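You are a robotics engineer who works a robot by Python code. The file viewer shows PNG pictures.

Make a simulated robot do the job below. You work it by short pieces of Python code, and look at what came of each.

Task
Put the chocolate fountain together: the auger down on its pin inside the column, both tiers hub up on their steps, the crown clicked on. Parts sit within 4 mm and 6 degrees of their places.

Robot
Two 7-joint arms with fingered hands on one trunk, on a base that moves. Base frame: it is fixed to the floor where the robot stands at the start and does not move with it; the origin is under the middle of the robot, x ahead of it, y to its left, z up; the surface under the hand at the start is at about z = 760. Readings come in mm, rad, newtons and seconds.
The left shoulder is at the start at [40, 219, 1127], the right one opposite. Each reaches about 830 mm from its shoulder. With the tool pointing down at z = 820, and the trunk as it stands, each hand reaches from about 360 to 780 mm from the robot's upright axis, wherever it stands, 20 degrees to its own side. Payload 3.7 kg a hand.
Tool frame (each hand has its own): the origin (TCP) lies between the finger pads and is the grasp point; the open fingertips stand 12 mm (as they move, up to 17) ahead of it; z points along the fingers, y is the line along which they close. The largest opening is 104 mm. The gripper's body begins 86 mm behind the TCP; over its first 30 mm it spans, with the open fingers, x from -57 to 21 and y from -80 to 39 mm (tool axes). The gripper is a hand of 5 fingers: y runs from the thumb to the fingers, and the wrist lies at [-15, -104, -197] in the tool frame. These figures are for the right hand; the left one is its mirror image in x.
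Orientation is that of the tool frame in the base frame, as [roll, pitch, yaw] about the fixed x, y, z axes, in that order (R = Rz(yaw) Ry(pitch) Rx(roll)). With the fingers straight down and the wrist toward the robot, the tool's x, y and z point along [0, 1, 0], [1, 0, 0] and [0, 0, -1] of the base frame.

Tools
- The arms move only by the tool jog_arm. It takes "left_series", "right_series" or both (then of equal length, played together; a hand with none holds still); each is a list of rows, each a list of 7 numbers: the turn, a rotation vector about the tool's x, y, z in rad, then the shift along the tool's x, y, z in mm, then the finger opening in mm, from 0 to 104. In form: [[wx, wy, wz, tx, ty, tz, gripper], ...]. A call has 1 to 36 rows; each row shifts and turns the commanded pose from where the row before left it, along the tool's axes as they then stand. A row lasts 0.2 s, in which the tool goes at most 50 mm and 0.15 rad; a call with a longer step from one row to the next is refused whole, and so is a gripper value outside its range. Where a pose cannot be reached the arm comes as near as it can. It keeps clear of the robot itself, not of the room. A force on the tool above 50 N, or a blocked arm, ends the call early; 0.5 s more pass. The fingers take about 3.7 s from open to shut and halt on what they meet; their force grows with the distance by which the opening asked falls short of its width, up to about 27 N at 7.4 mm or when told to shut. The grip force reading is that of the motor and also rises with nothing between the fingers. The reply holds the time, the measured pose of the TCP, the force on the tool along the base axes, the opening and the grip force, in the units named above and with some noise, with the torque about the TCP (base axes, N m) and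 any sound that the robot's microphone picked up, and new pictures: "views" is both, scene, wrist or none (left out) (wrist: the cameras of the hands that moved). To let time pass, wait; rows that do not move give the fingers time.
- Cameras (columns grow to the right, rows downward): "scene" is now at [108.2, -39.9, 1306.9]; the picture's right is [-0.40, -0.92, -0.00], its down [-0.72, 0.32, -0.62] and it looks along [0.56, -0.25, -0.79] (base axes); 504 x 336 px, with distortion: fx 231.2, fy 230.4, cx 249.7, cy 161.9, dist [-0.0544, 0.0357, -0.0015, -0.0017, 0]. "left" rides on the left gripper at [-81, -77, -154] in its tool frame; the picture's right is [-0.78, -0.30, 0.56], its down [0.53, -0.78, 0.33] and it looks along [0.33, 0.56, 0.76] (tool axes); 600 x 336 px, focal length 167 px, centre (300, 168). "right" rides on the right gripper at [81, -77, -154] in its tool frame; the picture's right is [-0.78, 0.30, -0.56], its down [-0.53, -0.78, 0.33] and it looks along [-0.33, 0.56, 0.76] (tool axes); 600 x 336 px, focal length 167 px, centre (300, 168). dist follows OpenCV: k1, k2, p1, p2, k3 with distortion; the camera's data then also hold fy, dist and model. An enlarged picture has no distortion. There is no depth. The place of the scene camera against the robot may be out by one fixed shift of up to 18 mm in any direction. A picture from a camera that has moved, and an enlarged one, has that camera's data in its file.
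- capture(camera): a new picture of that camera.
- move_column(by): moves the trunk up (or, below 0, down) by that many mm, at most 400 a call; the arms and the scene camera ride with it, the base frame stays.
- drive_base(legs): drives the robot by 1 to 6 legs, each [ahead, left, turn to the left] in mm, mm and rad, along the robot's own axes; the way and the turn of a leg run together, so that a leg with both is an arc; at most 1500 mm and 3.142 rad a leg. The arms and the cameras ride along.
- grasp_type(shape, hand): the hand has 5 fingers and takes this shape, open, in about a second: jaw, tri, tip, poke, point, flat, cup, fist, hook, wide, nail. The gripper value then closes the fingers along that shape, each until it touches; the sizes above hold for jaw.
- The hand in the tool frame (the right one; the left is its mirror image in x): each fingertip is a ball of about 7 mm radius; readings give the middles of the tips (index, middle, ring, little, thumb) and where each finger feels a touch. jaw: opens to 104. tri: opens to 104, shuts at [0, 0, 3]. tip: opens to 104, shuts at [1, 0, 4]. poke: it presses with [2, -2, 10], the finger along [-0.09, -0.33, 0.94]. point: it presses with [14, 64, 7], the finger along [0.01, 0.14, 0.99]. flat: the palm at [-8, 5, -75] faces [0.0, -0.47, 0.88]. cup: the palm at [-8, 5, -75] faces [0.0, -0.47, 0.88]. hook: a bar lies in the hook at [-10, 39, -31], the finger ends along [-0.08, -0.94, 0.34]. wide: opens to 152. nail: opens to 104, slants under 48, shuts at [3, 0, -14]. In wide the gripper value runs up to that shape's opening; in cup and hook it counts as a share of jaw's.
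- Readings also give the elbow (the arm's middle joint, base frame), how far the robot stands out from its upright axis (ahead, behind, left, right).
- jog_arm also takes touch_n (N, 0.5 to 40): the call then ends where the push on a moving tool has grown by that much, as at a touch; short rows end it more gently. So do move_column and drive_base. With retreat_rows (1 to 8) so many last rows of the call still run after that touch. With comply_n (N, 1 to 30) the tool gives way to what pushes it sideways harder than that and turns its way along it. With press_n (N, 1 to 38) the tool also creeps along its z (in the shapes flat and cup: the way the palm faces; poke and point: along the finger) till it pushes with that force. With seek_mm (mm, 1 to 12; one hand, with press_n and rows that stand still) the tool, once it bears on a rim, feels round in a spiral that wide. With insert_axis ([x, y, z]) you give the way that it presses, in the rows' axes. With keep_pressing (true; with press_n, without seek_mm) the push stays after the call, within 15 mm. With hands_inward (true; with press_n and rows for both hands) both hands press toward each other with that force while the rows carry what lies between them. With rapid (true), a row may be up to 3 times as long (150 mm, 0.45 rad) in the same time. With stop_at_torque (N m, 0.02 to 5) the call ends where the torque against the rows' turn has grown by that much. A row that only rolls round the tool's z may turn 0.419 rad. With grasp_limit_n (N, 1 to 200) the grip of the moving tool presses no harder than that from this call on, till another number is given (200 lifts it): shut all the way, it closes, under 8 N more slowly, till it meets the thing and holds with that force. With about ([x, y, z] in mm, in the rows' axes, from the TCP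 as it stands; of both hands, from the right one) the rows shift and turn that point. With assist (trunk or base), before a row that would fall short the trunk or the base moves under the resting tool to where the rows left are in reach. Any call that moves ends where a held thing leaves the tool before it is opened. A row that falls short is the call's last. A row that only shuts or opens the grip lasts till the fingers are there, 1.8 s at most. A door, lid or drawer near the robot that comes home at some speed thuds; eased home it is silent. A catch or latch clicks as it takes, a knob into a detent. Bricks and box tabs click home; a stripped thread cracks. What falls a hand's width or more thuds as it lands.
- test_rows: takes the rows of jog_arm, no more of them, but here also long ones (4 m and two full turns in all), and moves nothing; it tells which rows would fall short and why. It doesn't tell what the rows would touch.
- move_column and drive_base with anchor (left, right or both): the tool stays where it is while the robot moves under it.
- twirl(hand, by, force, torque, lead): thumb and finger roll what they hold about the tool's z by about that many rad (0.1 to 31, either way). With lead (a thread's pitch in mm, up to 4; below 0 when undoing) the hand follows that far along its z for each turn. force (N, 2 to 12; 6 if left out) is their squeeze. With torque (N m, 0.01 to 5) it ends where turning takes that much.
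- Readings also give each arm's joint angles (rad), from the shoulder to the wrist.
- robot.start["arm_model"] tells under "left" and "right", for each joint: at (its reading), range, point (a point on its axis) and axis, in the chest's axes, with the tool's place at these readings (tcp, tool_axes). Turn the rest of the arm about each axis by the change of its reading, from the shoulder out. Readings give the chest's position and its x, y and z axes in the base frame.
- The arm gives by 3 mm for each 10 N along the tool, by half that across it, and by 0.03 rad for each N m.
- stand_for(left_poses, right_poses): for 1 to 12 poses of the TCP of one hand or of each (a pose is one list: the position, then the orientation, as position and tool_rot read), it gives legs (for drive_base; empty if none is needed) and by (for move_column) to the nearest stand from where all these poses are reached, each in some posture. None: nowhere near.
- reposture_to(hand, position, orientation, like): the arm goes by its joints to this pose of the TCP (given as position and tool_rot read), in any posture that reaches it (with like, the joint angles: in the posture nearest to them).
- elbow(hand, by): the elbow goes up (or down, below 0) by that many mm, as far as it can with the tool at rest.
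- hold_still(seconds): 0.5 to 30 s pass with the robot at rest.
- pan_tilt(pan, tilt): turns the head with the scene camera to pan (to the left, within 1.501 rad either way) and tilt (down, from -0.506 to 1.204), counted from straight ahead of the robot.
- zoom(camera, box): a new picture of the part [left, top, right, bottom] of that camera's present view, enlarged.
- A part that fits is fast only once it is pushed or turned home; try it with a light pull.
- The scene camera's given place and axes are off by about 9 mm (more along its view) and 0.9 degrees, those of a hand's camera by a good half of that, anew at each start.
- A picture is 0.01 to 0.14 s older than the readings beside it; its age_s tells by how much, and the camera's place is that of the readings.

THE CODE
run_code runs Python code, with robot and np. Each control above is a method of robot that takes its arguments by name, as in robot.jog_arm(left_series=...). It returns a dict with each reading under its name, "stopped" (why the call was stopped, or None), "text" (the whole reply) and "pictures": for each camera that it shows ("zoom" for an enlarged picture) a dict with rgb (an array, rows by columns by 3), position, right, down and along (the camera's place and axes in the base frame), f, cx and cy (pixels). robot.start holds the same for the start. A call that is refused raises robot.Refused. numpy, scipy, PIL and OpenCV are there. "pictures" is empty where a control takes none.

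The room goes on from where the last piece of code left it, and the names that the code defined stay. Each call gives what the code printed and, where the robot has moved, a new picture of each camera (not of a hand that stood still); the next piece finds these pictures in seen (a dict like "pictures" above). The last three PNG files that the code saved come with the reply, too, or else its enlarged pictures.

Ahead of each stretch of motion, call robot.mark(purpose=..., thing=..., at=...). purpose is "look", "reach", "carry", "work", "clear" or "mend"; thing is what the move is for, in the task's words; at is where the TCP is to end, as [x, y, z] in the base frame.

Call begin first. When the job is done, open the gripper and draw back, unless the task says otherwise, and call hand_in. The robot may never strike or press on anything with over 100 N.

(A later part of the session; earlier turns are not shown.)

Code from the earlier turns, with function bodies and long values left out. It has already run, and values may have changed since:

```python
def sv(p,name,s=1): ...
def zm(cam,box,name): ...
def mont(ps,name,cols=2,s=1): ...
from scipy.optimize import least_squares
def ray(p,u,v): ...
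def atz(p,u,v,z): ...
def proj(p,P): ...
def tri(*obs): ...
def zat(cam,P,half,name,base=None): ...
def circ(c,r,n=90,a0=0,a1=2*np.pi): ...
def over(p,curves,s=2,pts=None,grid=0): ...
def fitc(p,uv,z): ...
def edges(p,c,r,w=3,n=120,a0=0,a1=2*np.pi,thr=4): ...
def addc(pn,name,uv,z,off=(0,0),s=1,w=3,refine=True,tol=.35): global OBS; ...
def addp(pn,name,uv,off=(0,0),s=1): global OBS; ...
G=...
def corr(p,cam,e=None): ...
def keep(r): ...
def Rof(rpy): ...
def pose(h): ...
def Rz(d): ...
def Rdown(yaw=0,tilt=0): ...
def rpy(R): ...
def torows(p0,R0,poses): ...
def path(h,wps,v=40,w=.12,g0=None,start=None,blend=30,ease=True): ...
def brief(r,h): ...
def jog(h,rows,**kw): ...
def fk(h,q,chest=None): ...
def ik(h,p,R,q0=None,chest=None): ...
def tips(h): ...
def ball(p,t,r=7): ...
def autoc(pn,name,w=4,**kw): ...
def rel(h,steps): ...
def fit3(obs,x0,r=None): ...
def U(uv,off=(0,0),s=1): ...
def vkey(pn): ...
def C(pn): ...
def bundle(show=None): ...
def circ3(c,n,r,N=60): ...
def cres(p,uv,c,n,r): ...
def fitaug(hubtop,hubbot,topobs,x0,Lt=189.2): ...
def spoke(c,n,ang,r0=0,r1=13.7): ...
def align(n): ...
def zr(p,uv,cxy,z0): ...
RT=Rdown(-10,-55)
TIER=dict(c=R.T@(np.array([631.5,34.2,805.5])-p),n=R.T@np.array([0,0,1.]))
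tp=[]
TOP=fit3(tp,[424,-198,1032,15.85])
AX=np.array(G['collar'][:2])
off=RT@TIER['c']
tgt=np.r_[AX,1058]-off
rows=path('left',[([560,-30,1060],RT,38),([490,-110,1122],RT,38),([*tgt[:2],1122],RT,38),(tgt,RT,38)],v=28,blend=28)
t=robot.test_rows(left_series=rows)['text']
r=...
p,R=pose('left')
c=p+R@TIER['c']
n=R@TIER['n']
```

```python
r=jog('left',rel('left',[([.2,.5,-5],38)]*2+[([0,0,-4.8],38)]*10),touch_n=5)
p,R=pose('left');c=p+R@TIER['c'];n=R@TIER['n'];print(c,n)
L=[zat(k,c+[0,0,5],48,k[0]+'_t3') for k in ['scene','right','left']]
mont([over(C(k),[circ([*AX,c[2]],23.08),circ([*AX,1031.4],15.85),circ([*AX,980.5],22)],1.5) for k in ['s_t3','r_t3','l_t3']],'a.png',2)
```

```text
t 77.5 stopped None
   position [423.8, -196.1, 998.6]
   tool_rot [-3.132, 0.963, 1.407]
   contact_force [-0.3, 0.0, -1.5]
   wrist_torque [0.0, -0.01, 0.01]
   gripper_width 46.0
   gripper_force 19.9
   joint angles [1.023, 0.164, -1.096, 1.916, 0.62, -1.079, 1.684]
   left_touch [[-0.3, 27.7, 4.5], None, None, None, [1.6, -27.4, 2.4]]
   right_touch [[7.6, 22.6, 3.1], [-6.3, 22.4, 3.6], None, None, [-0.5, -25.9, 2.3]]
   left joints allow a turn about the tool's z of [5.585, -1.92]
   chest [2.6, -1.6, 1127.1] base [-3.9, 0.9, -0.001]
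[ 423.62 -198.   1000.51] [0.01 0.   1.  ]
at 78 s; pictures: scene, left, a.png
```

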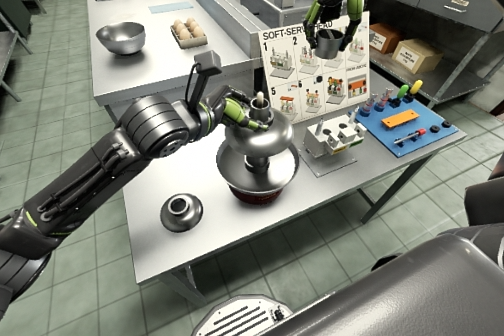

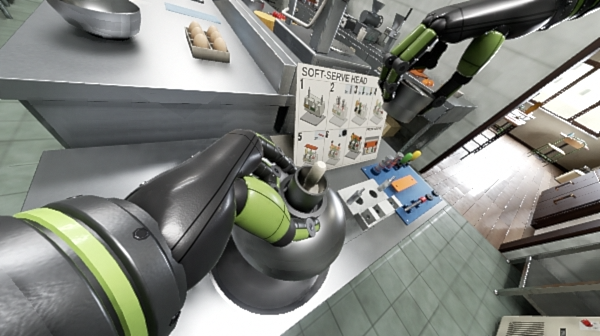

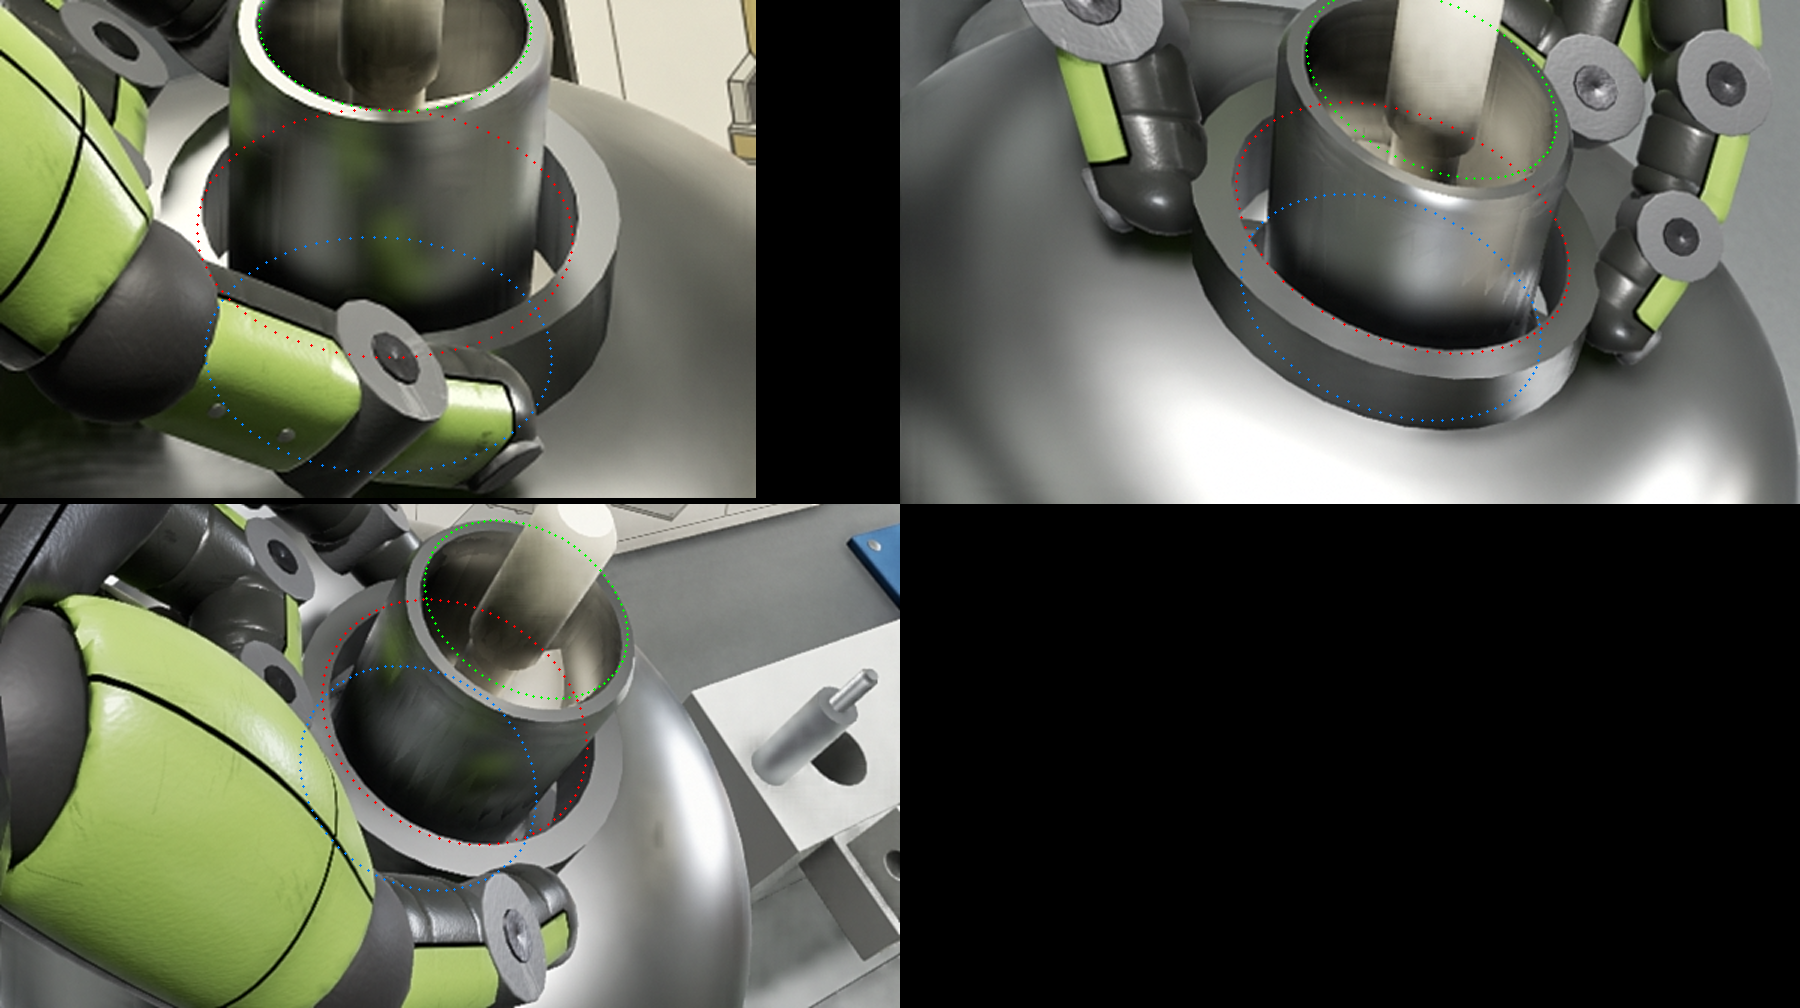

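```python
r=jog('left',rel('left',[([0,.2,-3],38)]*2+[([0,0,-3],38)]*2+[([0,0,-5],38)]*8+[([0,0,-2],38)]*6),touch_n=5)
p,R=pose('left');c=p+R@TIER['c'];n=R@TIER['n'];print(c,n)
L=[zat(k,c+[0,0,15],70,k[0]+'_t3') for k in ['scene','right','left']]
mont([over(C(k),[circ([*AX,c[2]],23.08),circ([*AX,1031.4],15.85),circ([*AX,980.5],22),circ([*AX,c[2]-44],75.5)],1.5) for k in ['s_t3','r_t3','l_t3']],'a.png',2)
```

```text
t 81.9 stopped stopped in row 18 (left hand): the force on the tool changed by as much as was asked; the commanded pose now lies on the row's line, as far along as the tool got
   position [425.0, -194.9, 938.6]
   tool_rot [3.14, 0.965, 1.396]
   contact_force [-0.5, 0.6, 1.1]
   wrist_torque [0.0, -0.08, 0.02]
   gripper_width 46.1
   gripper_force 19.7
   joint angles [0.904, 0.195, -1.157, 1.881, 0.511, -0.951, 1.662]
   left_touch [[-0.1, 27.8, 4.4], None, None, None, [-1.5, -26.5, 2.7]]
   right_touch [[7.3, 22.6, 4.3], [-5.7, 22.0, 4.4], None, None, [1.3, -26.7, 2.3]]
   left joints allow a turn about the tool's z of [5.411, -2.094]
   stopped in row 18 (left hand) the force on the tool changed by as much as was asked; the commanded pose now lies on the row's line, as far along as the tool got
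   chest [1.9, -0.8, 1127.1] base [-3.9, 0.9, -0.001]
[ 424.81 -196.79  940.51] [0.   0.01 1.  ]
at 82 s; pictures: scene, left, a.png
```

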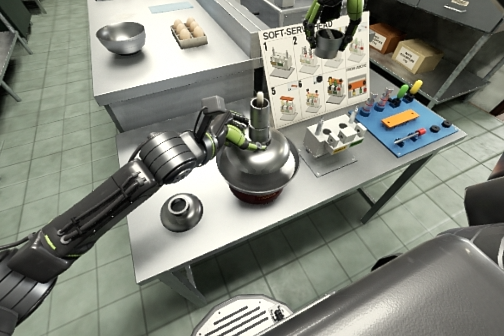

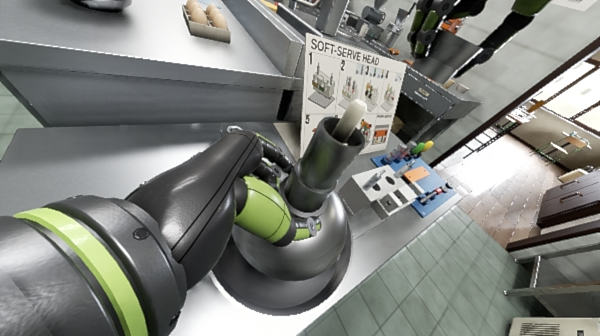

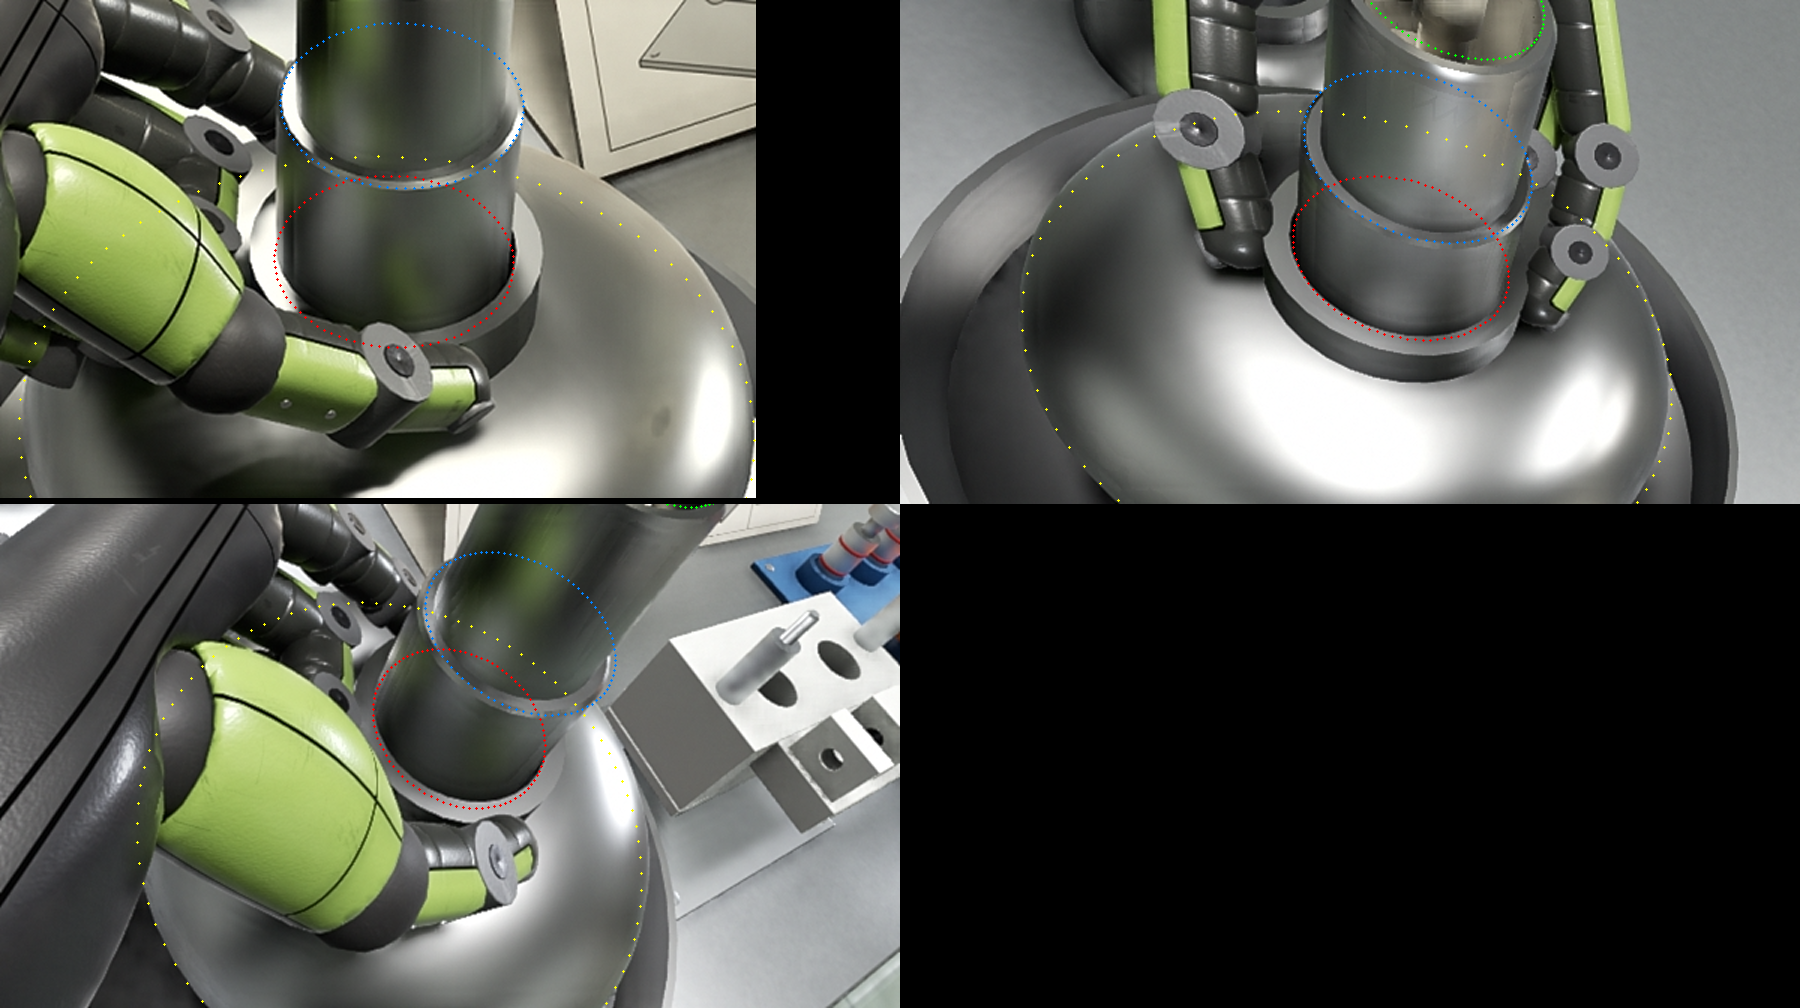

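```python
p,R=pose('left');back=Rz(-10)@np.array([0,1.,0])
robot.mark(purpose='clear',thing='large tier',at=[float(x) for x in p+back*85+[0,0,28]])
r=jog('left',rel('left',[([0,0,0],66)]))
print(r.get('left_touch'),r['left_fingertips'])
pg=np.array([414.4,18.8,794.5])-RT@[0,-.3,3.4];print(pg)
r=jog('left',rel('left',[(back*6+[0,0,3],68),(back*16+[0,0,6],70),(back*26+[0,0,8],70)]))
robot.mark(purpose='reach',thing='small tier',at=[float(x) for x in pg])
rows=path('left',[(p+back*120+[0,0,25],RT,70),(pg+[0,0,90],RT,70),(pg+[0,0,22],RT,68)],v=28,blend=35)
t=robot.test_rows(left_series=rows)['text'];print(len(rows),t)
if t.startswith('every') and r['stopped'] is None: r=jog('left',rows)
L=[zat(k,G['near'][:3]+[0,0,8],55,k[0]+'_t3') for k in ['scene','right','left']];zat('scene',[424,-198,950],110,'s_all')
mont([over(C(k),[circ(G['near'][:3],24.6),circ([*AX,940.5],23.08),circ([*AX,1031.4],15.85),circ([*AX,896.5],75.5)]+[ball(C(k),t) for t in tips('left')[[0,4]]],1.5) for k in ['s_t3','r_t3','l_t3','s_all']],'a.png',2)
```

```text
t 83.2 stopped None
   position [424.9, -195.2, 938.2]
   tool_rot [-3.14, 0.965, 1.399]
   contact_force [0.1, -0.2, 0.5]
   wrist_torque [0.02, 0.02, -0.02]
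   gripper_width 68.1
   gripper_force 0.1
   joint angles [0.904, 0.195, -1.157, 1.88, 0.513, -0.951, 1.662]
   left_mean force [-0.26, 0.22, 0.44]
   left_touch [None, [11.7, 4.1, -24.9], None, None, None]
   right_mean force [-0.24, -0.13, -0.73]
   right_touch [[6.7, 22.2, 4.2], [-5.4, 21.3, 4.0], None, None, [0.1, -26.5, 2.4]]
   left joints allow a turn about the tool's z of [5.411, -2.094]
   chest [2.1, -1.0, 1127.2] base [-3.9, 0.9, -0.001]
[None, [11.7, 4.1, -24.9], None, None, None] [[0.3, 39.8, 4.5], [8.6, -4.6, -48.0], [25.1, -6.0, -57.0], [37.2, -7.1, -64.6], [-0.2, -40.6, 3.0]]
[415.18  21.49 796.45]
t 84.3 stopped None
   position [432.7, -148.2, 956.4]
   tool_rot [-3.14, 0.967, 1.399]
   contact_force [0.1, -0.6, 0.1]
   wrist_torque [0.02, 0.03, -0.02]
   gripper_width 70.9
   gripper_force 0.0
   joint angles [0.923, 0.326, -1.101, 1.97, 0.63, -0.953, 1.614]
   right_touch [[7.3, 21.9, 3.6], [-6.4, 21.8, 4.2], None, None, [0.1, -25.4, 1.6]]
   left joints allow a turn about the tool's z of [5.411, -2.094]
   chest [2.5, -2.8, 1128.4] base [-3.9, 0.9, -0.001]
12 every row is in reach
left fingertips at the last pose, as now bent (base frame): [[455.0, 12.0, 815.0], [418.0, 66.0, 838.0], [418.0, 82.0, 829.0], [419.0, 95.0, 823.0], [372.0, 28.0, 816.0]]
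t 87.2 stopped None
   position [414.7, 21.2, 818.5]
   tool_rot [3.139, 0.958, 1.395]
   contact_force [0.2, -0.4, 0.2]
   wrist_torque [-0.03, 0.04, 0.06]
   gripper_width 69.1
   gripper_force 0.1
   joint angles [0.627, 0.867, -1.15, 1.997, 0.846, -0.398, 1.241]
   right_touch [[8.1, 21.7, 3.7], [-5.3, 21.4, 3.0], None, None, [-0.5, -27.8, 1.8]]
   left joints allow a turn about the tool's z of [0.175, -2.443]
   chest [2.1, -2.3, 1128.3] base [-3.9, 0.9, -0.001]
at 87 s; pictures: scene, left, a.png
```

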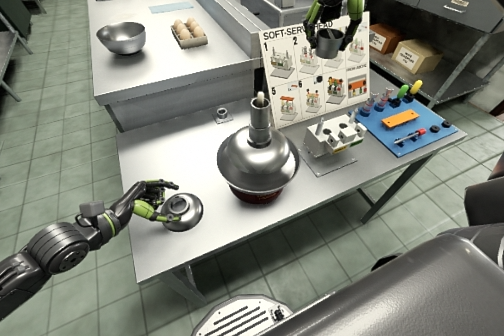

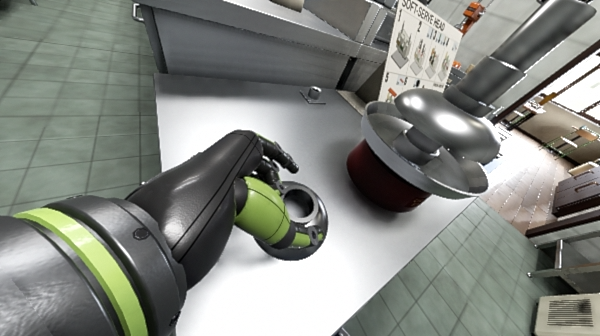

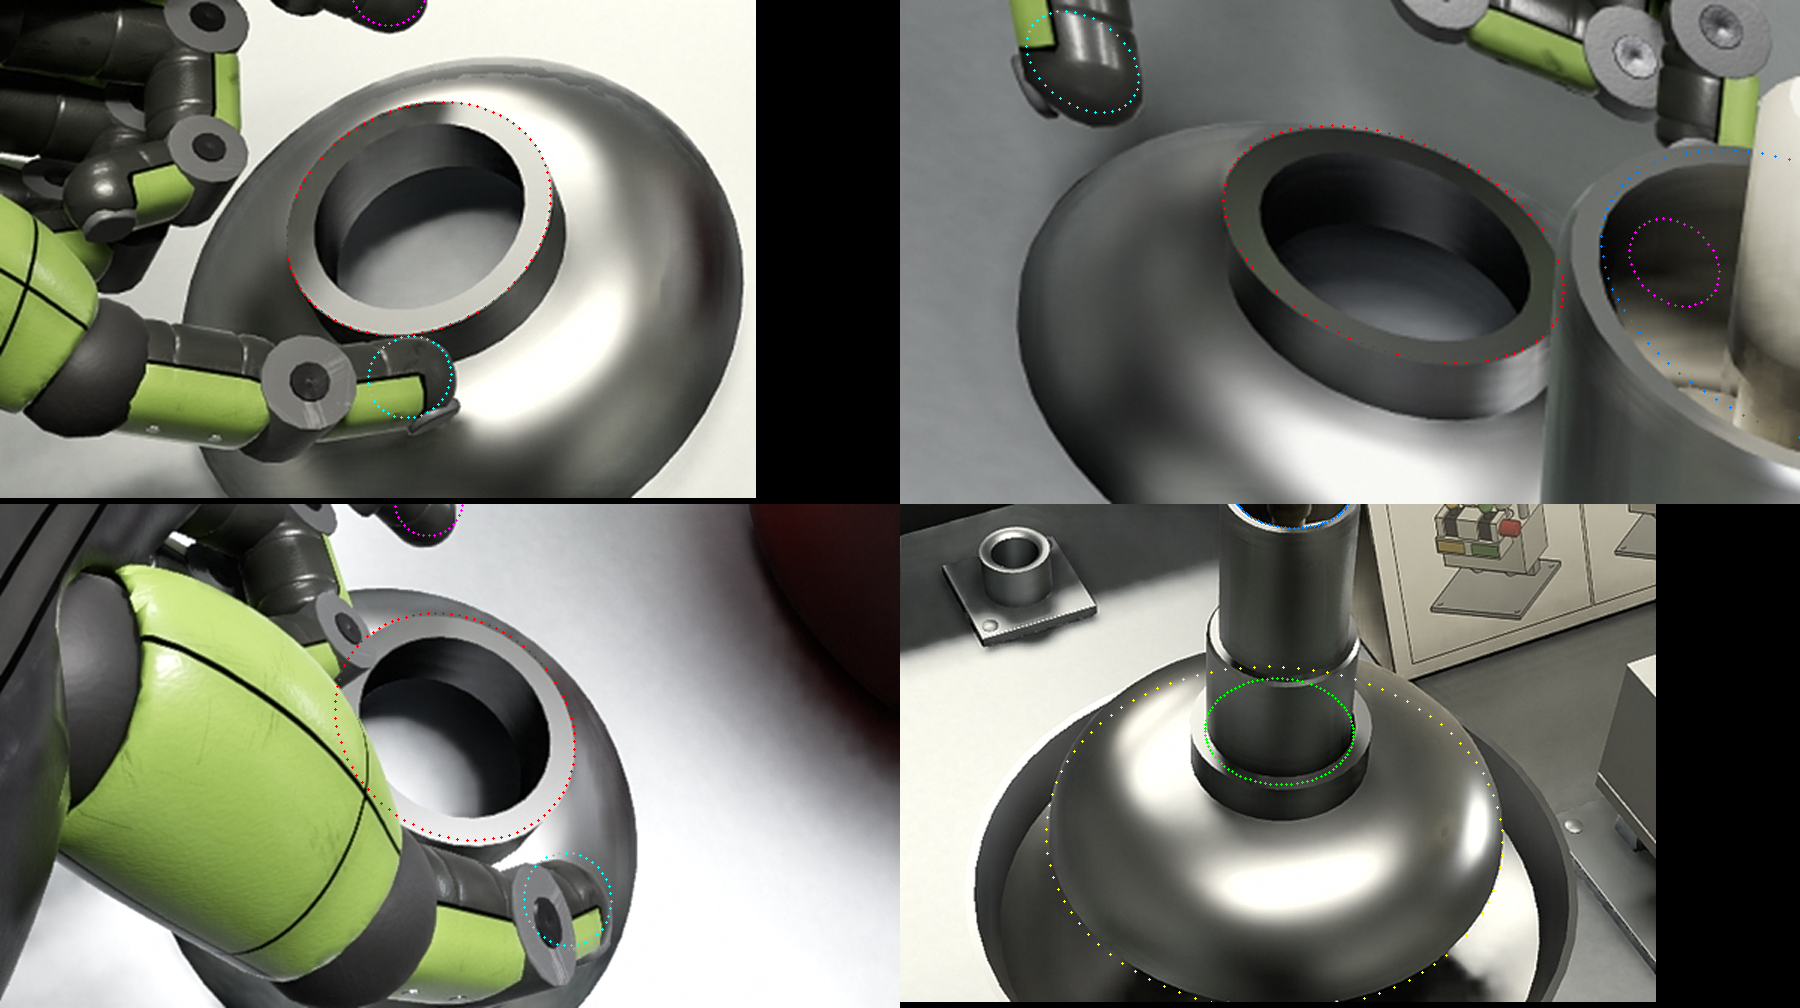

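```python
r=jog('left',path('left',[(pg,RT,62)],g0=68,v=10))
p,R=pose('left');d=pg-p;print(d,tips('left')[[0,4]])
if r['stopped'] is None and np.linalg.norm(d)<4:
    st=([(d*.6,60)] if np.linalg.norm(d)>1.5 else [])+[([0,0,0],30)]*3
    r=jog('left',rel('left',st),grasp_limit_n=20);print(r['left_fingertips'])
L=[zat(k,G['near'][:3],50,k[0]+'_t3') for k in ['scene','left']]
mont([over(C(k),[circ(G['near'][:3],24.6)],1.5) for k in ['s_t3','l_t3']],'a.png',2)
p,R=pose('left');print([None if t is None else p+R@np.array(t) for t in r['left_touch']])
```

```text
t 88.5 stopped None
   position [413.9, 24.5, 795.9]
   tool_rot [3.141, 0.956, 1.395]
   contact_force [0.5, 0.4, -0.8]
   wrist_torque [0.01, 0.05, 0.0]
   gripper_width 62.4
   gripper_force 0.0
   joint angles [0.607, 0.853, -1.175, 1.946, 0.846, -0.347, 1.206]
   right_touch [[7.6, 21.5, 4.4], [-5.1, 22.7, 2.9], None, None, [-0.1, -26.8, 1.9]]
   left joints allow a turn about the tool's z of [0.175, -2.443]
   chest [2.1, -2.3, 1128.3] base [-3.9, 0.9, -0.001]
[ 1.28 -3.01  0.55] [[451.32  15.04 793.45]
 [375.03  29.78 793.79]]
t 90.4 stopped None
   position [415.4, 21.2, 796.6]
   tool_rot [3.141, 0.956, 1.395]
   contact_force [0.1, 0.3, 0.5]
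   wrist_torque [0.0, 0.03, 0.0]
   gripper_width 40.0
   gripper_force 20.3
   joint angles [0.606, 0.845, -1.169, 1.944, 0.84, -0.356, 1.211]
   left_mean force [-0.2, 0.05, -0.09]
   left_touch [[-1.2, 23.4, 3.4], None, None, None, [-0.4, -26.3, 3.0]]
   right_mean force [-0.07, -0.02, -0.46]
   right_touch [[8.4, 21.3, 4.3], [-5.4, 21.7, 3.0], None, None, [-0.1, -27.3, 2.1]]
   left joints allow a turn about the tool's z of [6.283, -2.443]
   chest [2.1, -2.3, 1128.3] base [-3.9, 0.9, -0.001]
[[-0.5, 26.7, 3.8], [8.8, -3.9, -56.0], [24.7, -7.4, -63.2], [36.7, -7.5, -69.3], [-0.2, -30.2, 3.2]]
[array([437.84,  13.7 , 795.63]), None, None, None, array([389.04,  23.15, 795.19])]
at 90 s; pictures: scene, left, a.png
```

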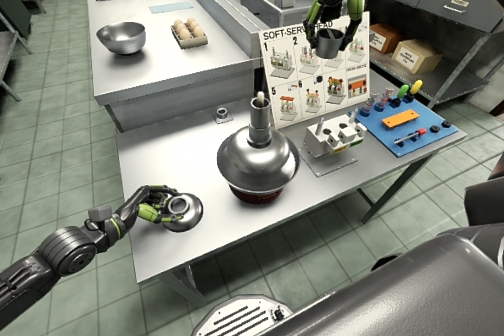

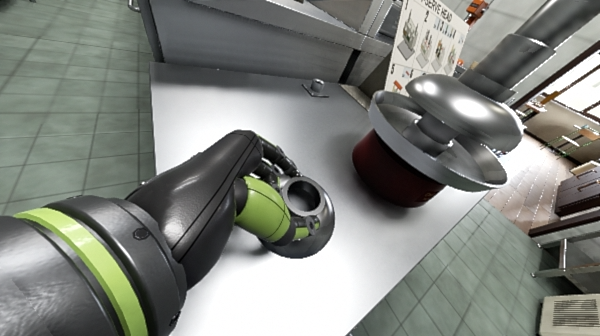

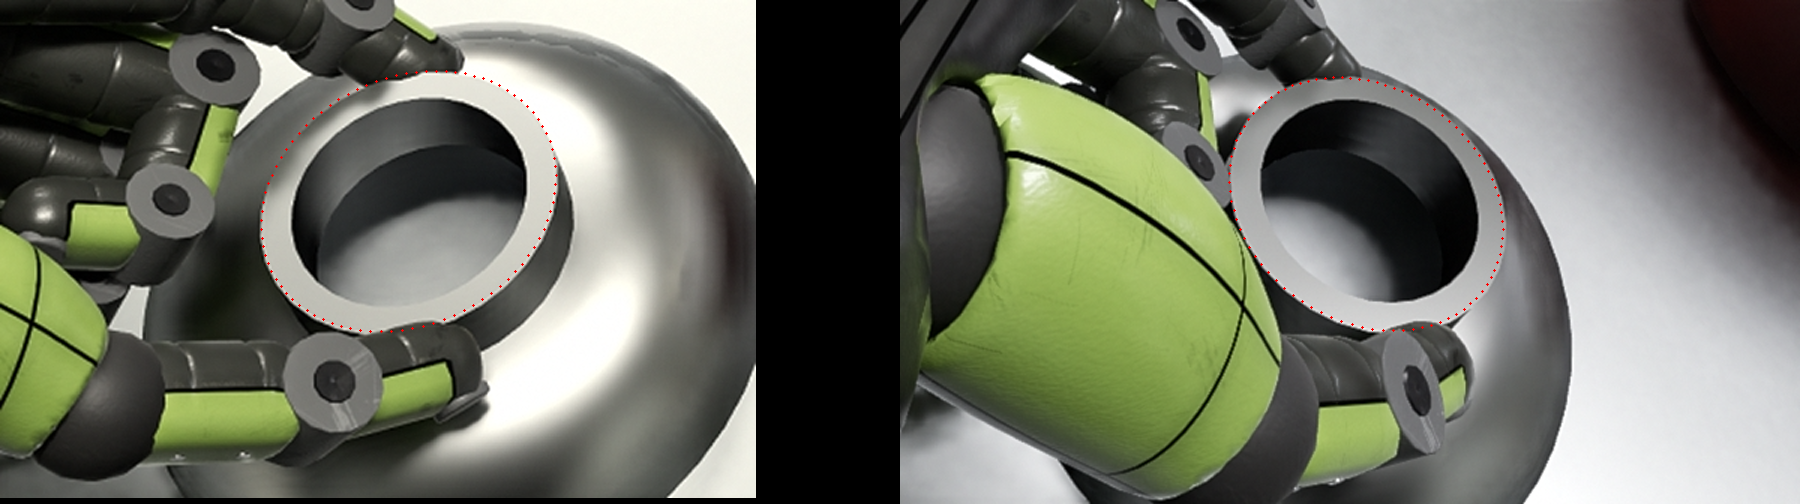

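```python
TIER=dict(c=R.T@(np.array([414.2,18.3,800.0])-p),n=R.T@np.array([0,0,1.]))
zat('scene',[424,-198,1033],28,'s_top4');cc,rr=np.array([424,-198,1031.4]),15.85
for w in (8,3,2):
    uv=edges(C('s_top4'),cc,rr,w,90);cc,rr,e=fitc(C('s_top4'),uv,1031.4)
print('column top',cc,rr)
tgt=np.r_[AX,1052]-RT@TIER['c'];print(tgt)
robot.mark(purpose='carry',thing='small tier',at=[float(tgt[0]),float(tgt[1]),993])
rows=path('left',[(p+[0,0,170],RT,30),([420,-70,1112],RT,30),([*tgt[:2],1112],RT,30),(tgt,RT,30)],v=27,blend=27)
t=robot.test_rows(left_series=rows)['text'];print(len(rows),t)
if t.startswith('every'): r=jog('left',rows)
p,R=pose('left');c=p+R@TIER['c'];n=R@TIER['n'];print(c,n)
L=[zat(k,c-[0,0,4],38,k[0]+'_t3') for k in ['scene','right','left']];zat('scene',c-[0,0,22],75,'s_t5')
mont([over(C(k),[circ3(c,n,19.55),circ([*AX,1031.4],15.85),circ([*AX,1053.5],4.3,20),circ3(c-39*n,n,54.8)],1.5) for k in ['s_t3','r_t3','l_t3','s_t5']],'a.png',2)
```

```text
column top [ 423.96 -197.63 1031.4 ] 15.849762159659628
[ 425.13 -195.02 1048.59]
22 every row is in reach
left fingertips at the last pose, as now bent (base frame): [[452.0, -203.0, 1047.0], [431.0, -144.0, 1073.0], [431.0, -128.0, 1065.0], [433.0, -117.0, 1058.0], [396.0, -192.0, 1047.0]]
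t 95.2 stopped None
   position [426.3, -195.1, 1047.1]
   tool_rot [-3.139, 0.963, 1.392]
   contact_force [-0.2, 0.1, -0.4]
   wrist_torque [-0.01, 0.0, -0.03]
   gripper_width 40.0
   gripper_force 19.9
   joint angles [1.246, 0.197, -1.159, 1.908, 0.757, -1.059, 1.799]
   left_touch [[-1.0, 23.1, 3.9], None, None, None, [-1.5, -24.3, 2.5]]
   right_touch [[8.2, 22.4, 3.3], [-5.7, 21.8, 3.0], None, None, [0.1, -27.1, 2.4]]
   left joints allow a turn about the tool's z of [5.76, -1.92]
   chest [2.3, -2.3, 1126.5] base [-3.9, 0.9, -0.001]
[ 425.09 -197.97 1050.52] [0.   0.01 1.  ]
at 95 s; pictures: scene, left, a.png
```

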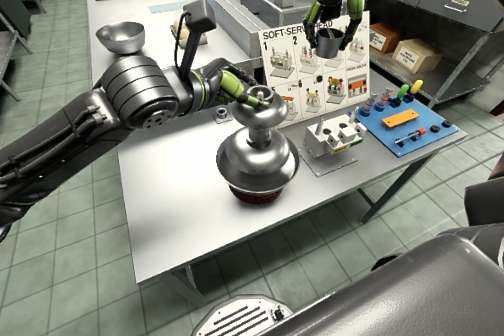

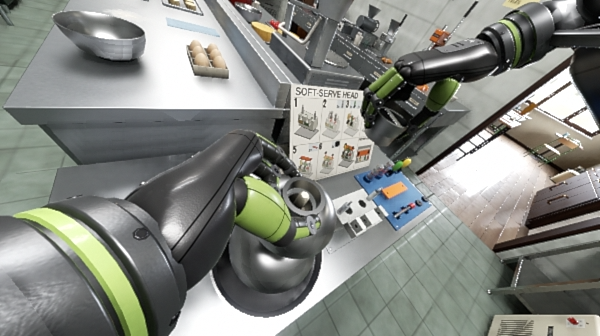

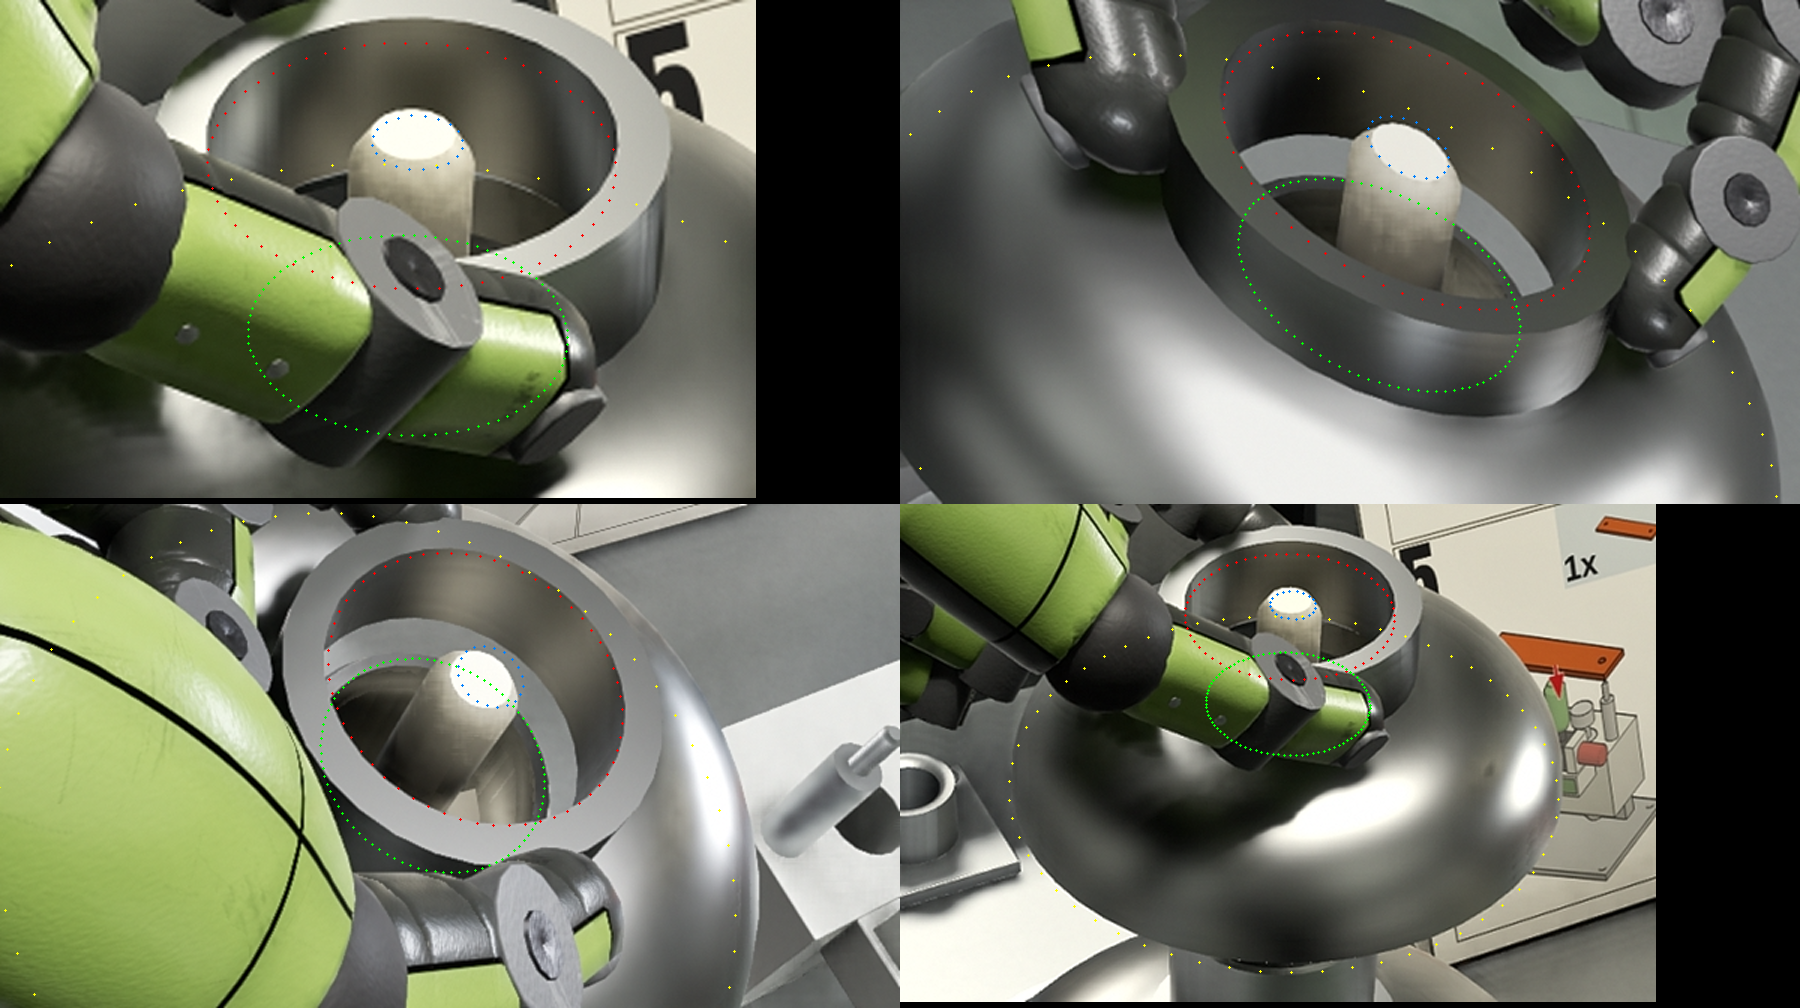

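```python
obs=[]
for k,uv,off in [('s_t3',[(207,140),(410,17),(618,140),(525,250),(290,42),(545,45),(590,205)],(0,0)),('r_t3',[(1218,80),(1315,19),(1590,210),(1480,300),(1300,226),(1480,72)],(900,0)),('l_t3',[(323,665),(445,548),(626,705),(505,826),(375,770),(570,597)],(0,504))]:
    uv=U(uv,off,1.5);cc,rr,e=fitc(C(k),uv,1052)
    uv=edges(C(k),cc,rr,2,90,thr=2);cc,rr,e=fitc(C(k),uv,1052);obs.append((C(k),uv[np.abs(e)<.25]));print(k,cc,rr,len(obs[-1][1]))
print('hub',fit3(obs,[425,-198,1052,19.5]))
print('knob',tri((C('s_t3'),*U((412,134),s=1.5)),(C('r_t3'),*U((1409,153),(900,0),1.5)),(C('l_t3'),*U((483,680),(0,504),1.5))))
Q=np.array([atz(C('l_t3'),u,v,1031.4) for u,v in U([(330,699),(365,674),(410,665),(525,730),(548,785),(548,820)],(0,504),1.5)])[:,:2]
print('col top (left cam)',least_squares(lambda x:np.linalg.norm(Q-x,axis=1)-15.85,AX).x)
```

```text
s_t3 [ 426.82 -199.06 1052.  ] 19.668951024244517 45
r_t3 [ 424.74 -198.05 1052.  ] 19.39732010726088 57
l_t3 [ 424.97 -197.21 1052.  ] 19.837136226577634 59
hub (array([ 425.14, -197.62, 1051.96,   19.8 ]), 0.7)
knob (array([ 424.35, -197.65, 1053.08]), [1.0, 0.6, 0.7])
col top (left cam) [ 423.04 -197.59]
at 95 s; pictures: none, as the robot has not moved
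```

```python
r=jog('left',rel('left',[([-1.1,0,-1.5],30),([0,0,-2.5],30)]+[([0,0,-3],30)]*3+[([0,0,-5],30)]*7+[([0,0,-2],30)]*6),touch_n=5)
p,R=pose('left');c=p+R@TIER['c'];n=R@TIER['n'];print(c,n)
L=[zat(k,c+[0,0,0],70,k[0]+'_t3') for k in ['scene','right','left']]
mont([over(C(k),[circ([*AX,c[2]+2],19.55),circ([*AX,1031.4],15.85),circ([*AX,c[2]-37],54.8)],1.5) for k in ['s_t3','r_t3','l_t3']],'a.png',2)
```

```text
t 99.5 stopped stopped in row 18 (left hand): the force on the tool changed by as much as was asked; the commanded pose now lies on the row's line, as far along as the tool got
   position [425.9, -196.5, 994.2]
   tool_rot [3.139, 0.966, 1.389]
   contact_force [1.2, -0.9, 0.9]
   wrist_torque [-0.04, -0.08, 0.01]
   gripper_width 40.5
   gripper_force 19.6
   joint angles [1.129, 0.222, -1.223, 1.911, 0.63, -0.976, 1.801]
   left_touch [[-0.9, 23.2, 3.3], None, None, None, [-2.0, -25.5, 2.8]]
   right_touch [[7.0, 22.5, 3.6], [-7.0, 22.1, 2.9], None, None, [-0.3, -25.8, 1.8]]
   left joints allow a turn about the tool's z of [5.585, -2.094]
   stopped in row 18 (left hand) the force on the tool changed by as much as was asked; the commanded pose now lies on the row's line, as far along as the tool got
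   chest [2.4, -1.3, 1127.4] base [-3.9, 0.9, -0.001]
[ 424.69 -199.36  997.63] [0.   0.01 1.  ]
at 99 s; pictures: scene, left, a.png
```

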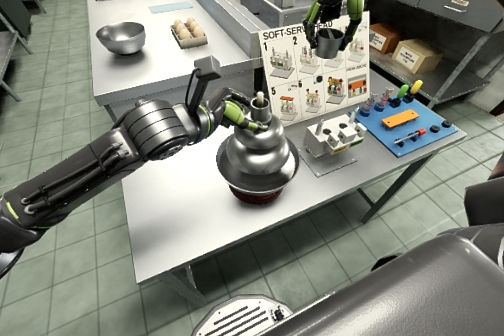

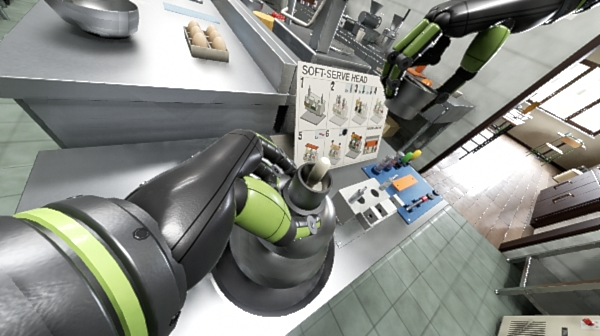

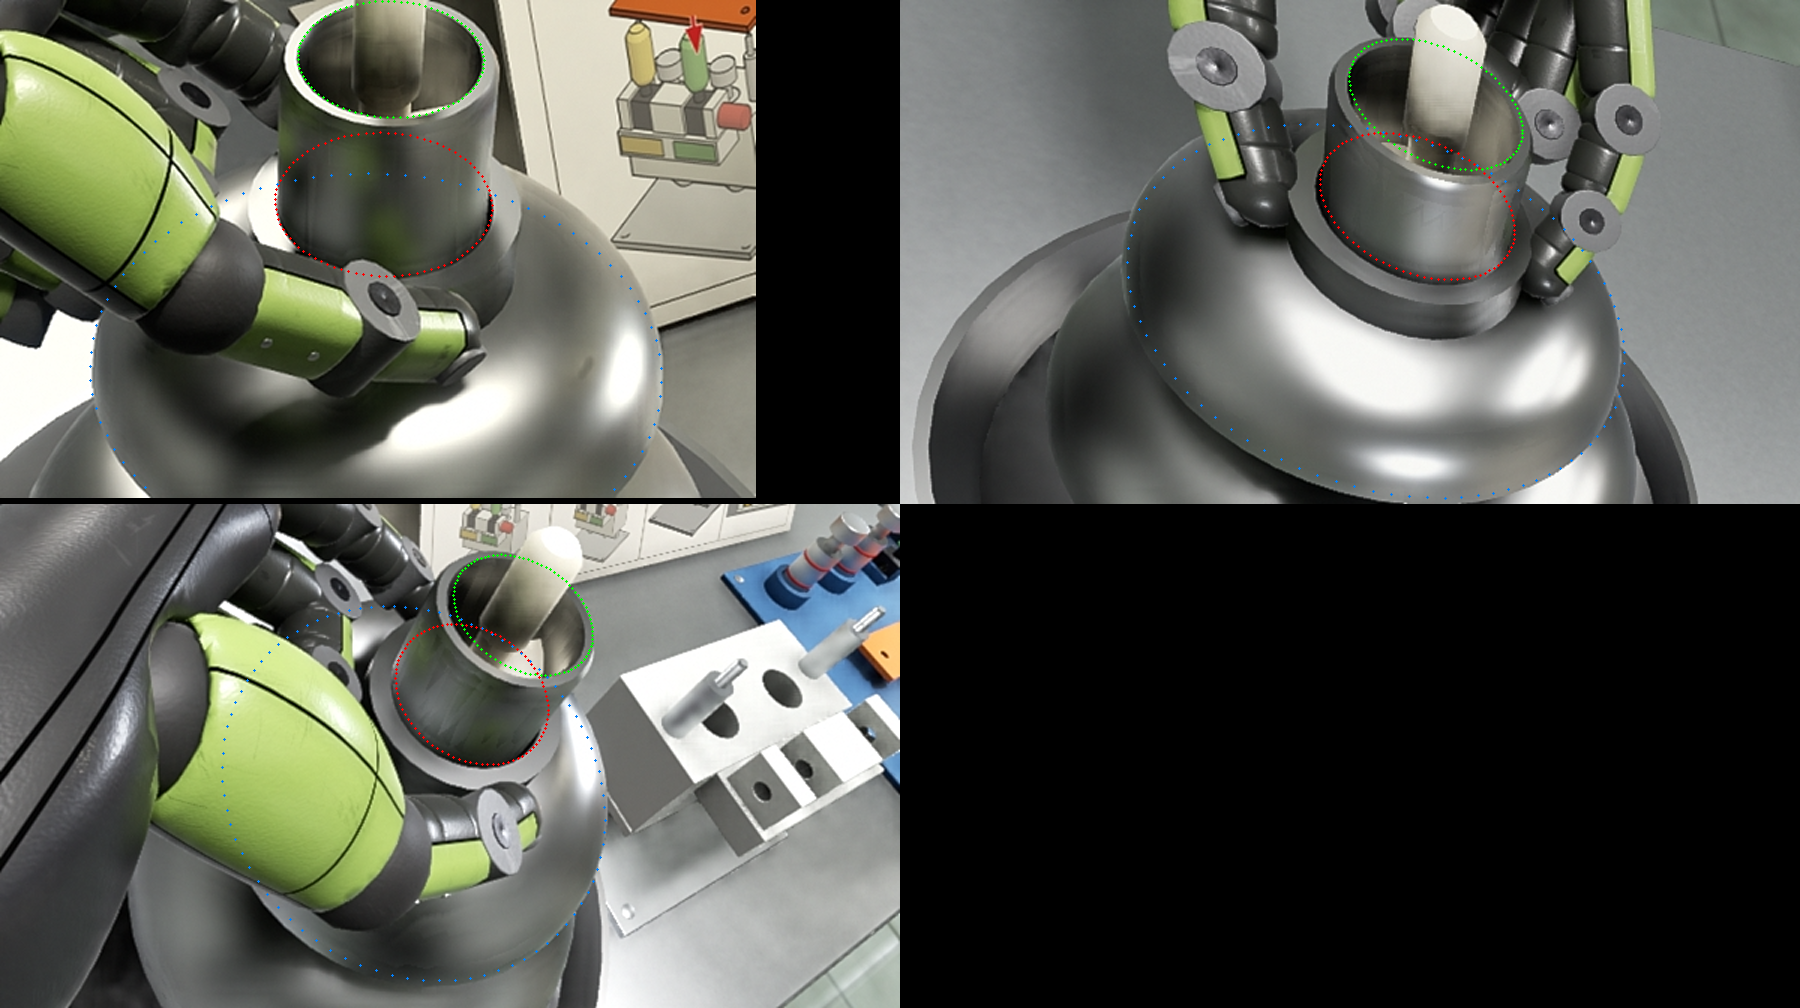

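```python
p,R=pose('left');pe=p+back*150+[0,0,20]
robot.mark(purpose='clear',thing='small tier',at=[float(x) for x in pe])
rows=rel('left',[([0,0,0],62)])+path('left',[(p+back*40+[0,0,14],RT,66),(pe,RT,66)],g0=62,v=25,blend=15)
r=jog('left',rows)
p,R=pose('right');CR=dict(c=np.array([0,-1.8,-19.5]),n=np.array([0,0,-1.]));c=p+R@CR['c'];n=R@CR['n']
zat('scene',[424,-198,985],100,'s_all2');zat('scene',c-20*n,50,'s_cr');zat('right',c-20*n,45,'r_cr');zat('left',c-20*n,45,'l_cr')
cs=[circ3(c,n,28.9),circ3(c-42*n,n,24.7),circ([*AX,999],24.6),circ([*AX,1031.4],15.85),circ([*AX,960],54.8),circ([*AX,897.5],75.5)]
mont([over(C(k),cs,1.5) for k in ['s_all2','r_cr','s_cr','l_cr']],'a.png',2)
print('lower step',zr(C('s_c7'),U([(1161,125),(1185,180),(1285,215),(1375,188),(1410,135)],(900,0),1.5),AX+[1,-.7],925))
print('upper step',zr(C('s_all'),U([(1206,630),(1225,668),(1283,686),(1340,669),(1359,637)],(900,504),1.5),AX,982))
print('large hub top',zr(C('s_all'),U([(1189,730),(1215,776),(1280,794),(1345,777),(1372,735)],(900,504),1.5),AX,941))
```

```text
t 102.5 stopped None
   position [448.7, -46.5, 1013.5]
   tool_rot [-3.126, 0.952, 1.413]
   contact_force [-0.2, -0.4, 0.1]
   wrist_torque [0.01, 0.01, 0.04]
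   gripper_width 66.0
   gripper_force 0.1
   joint angles [1.154, 0.674, -1.112, 2.084, 1.011, -0.853, 1.562]
   right_touch [[7.7, 22.3, 2.8], [-6.4, 21.2, 3.5], None, None, [-1.2, -27.3, 1.4]]
   left joints allow a turn about the tool's z of [0.524, -2.094]
   chest [2.8, -0.2, 1125.7] base [-3.9, 0.9, -0.001]
lower step (array([927.36,  25.85]), 0.89)
upper step (array([980.58,  22.34]), 0.61)
large hub top (array([941.76,  28.52]), 0.52)
at 103 s; pictures: scene, left, a.png
```

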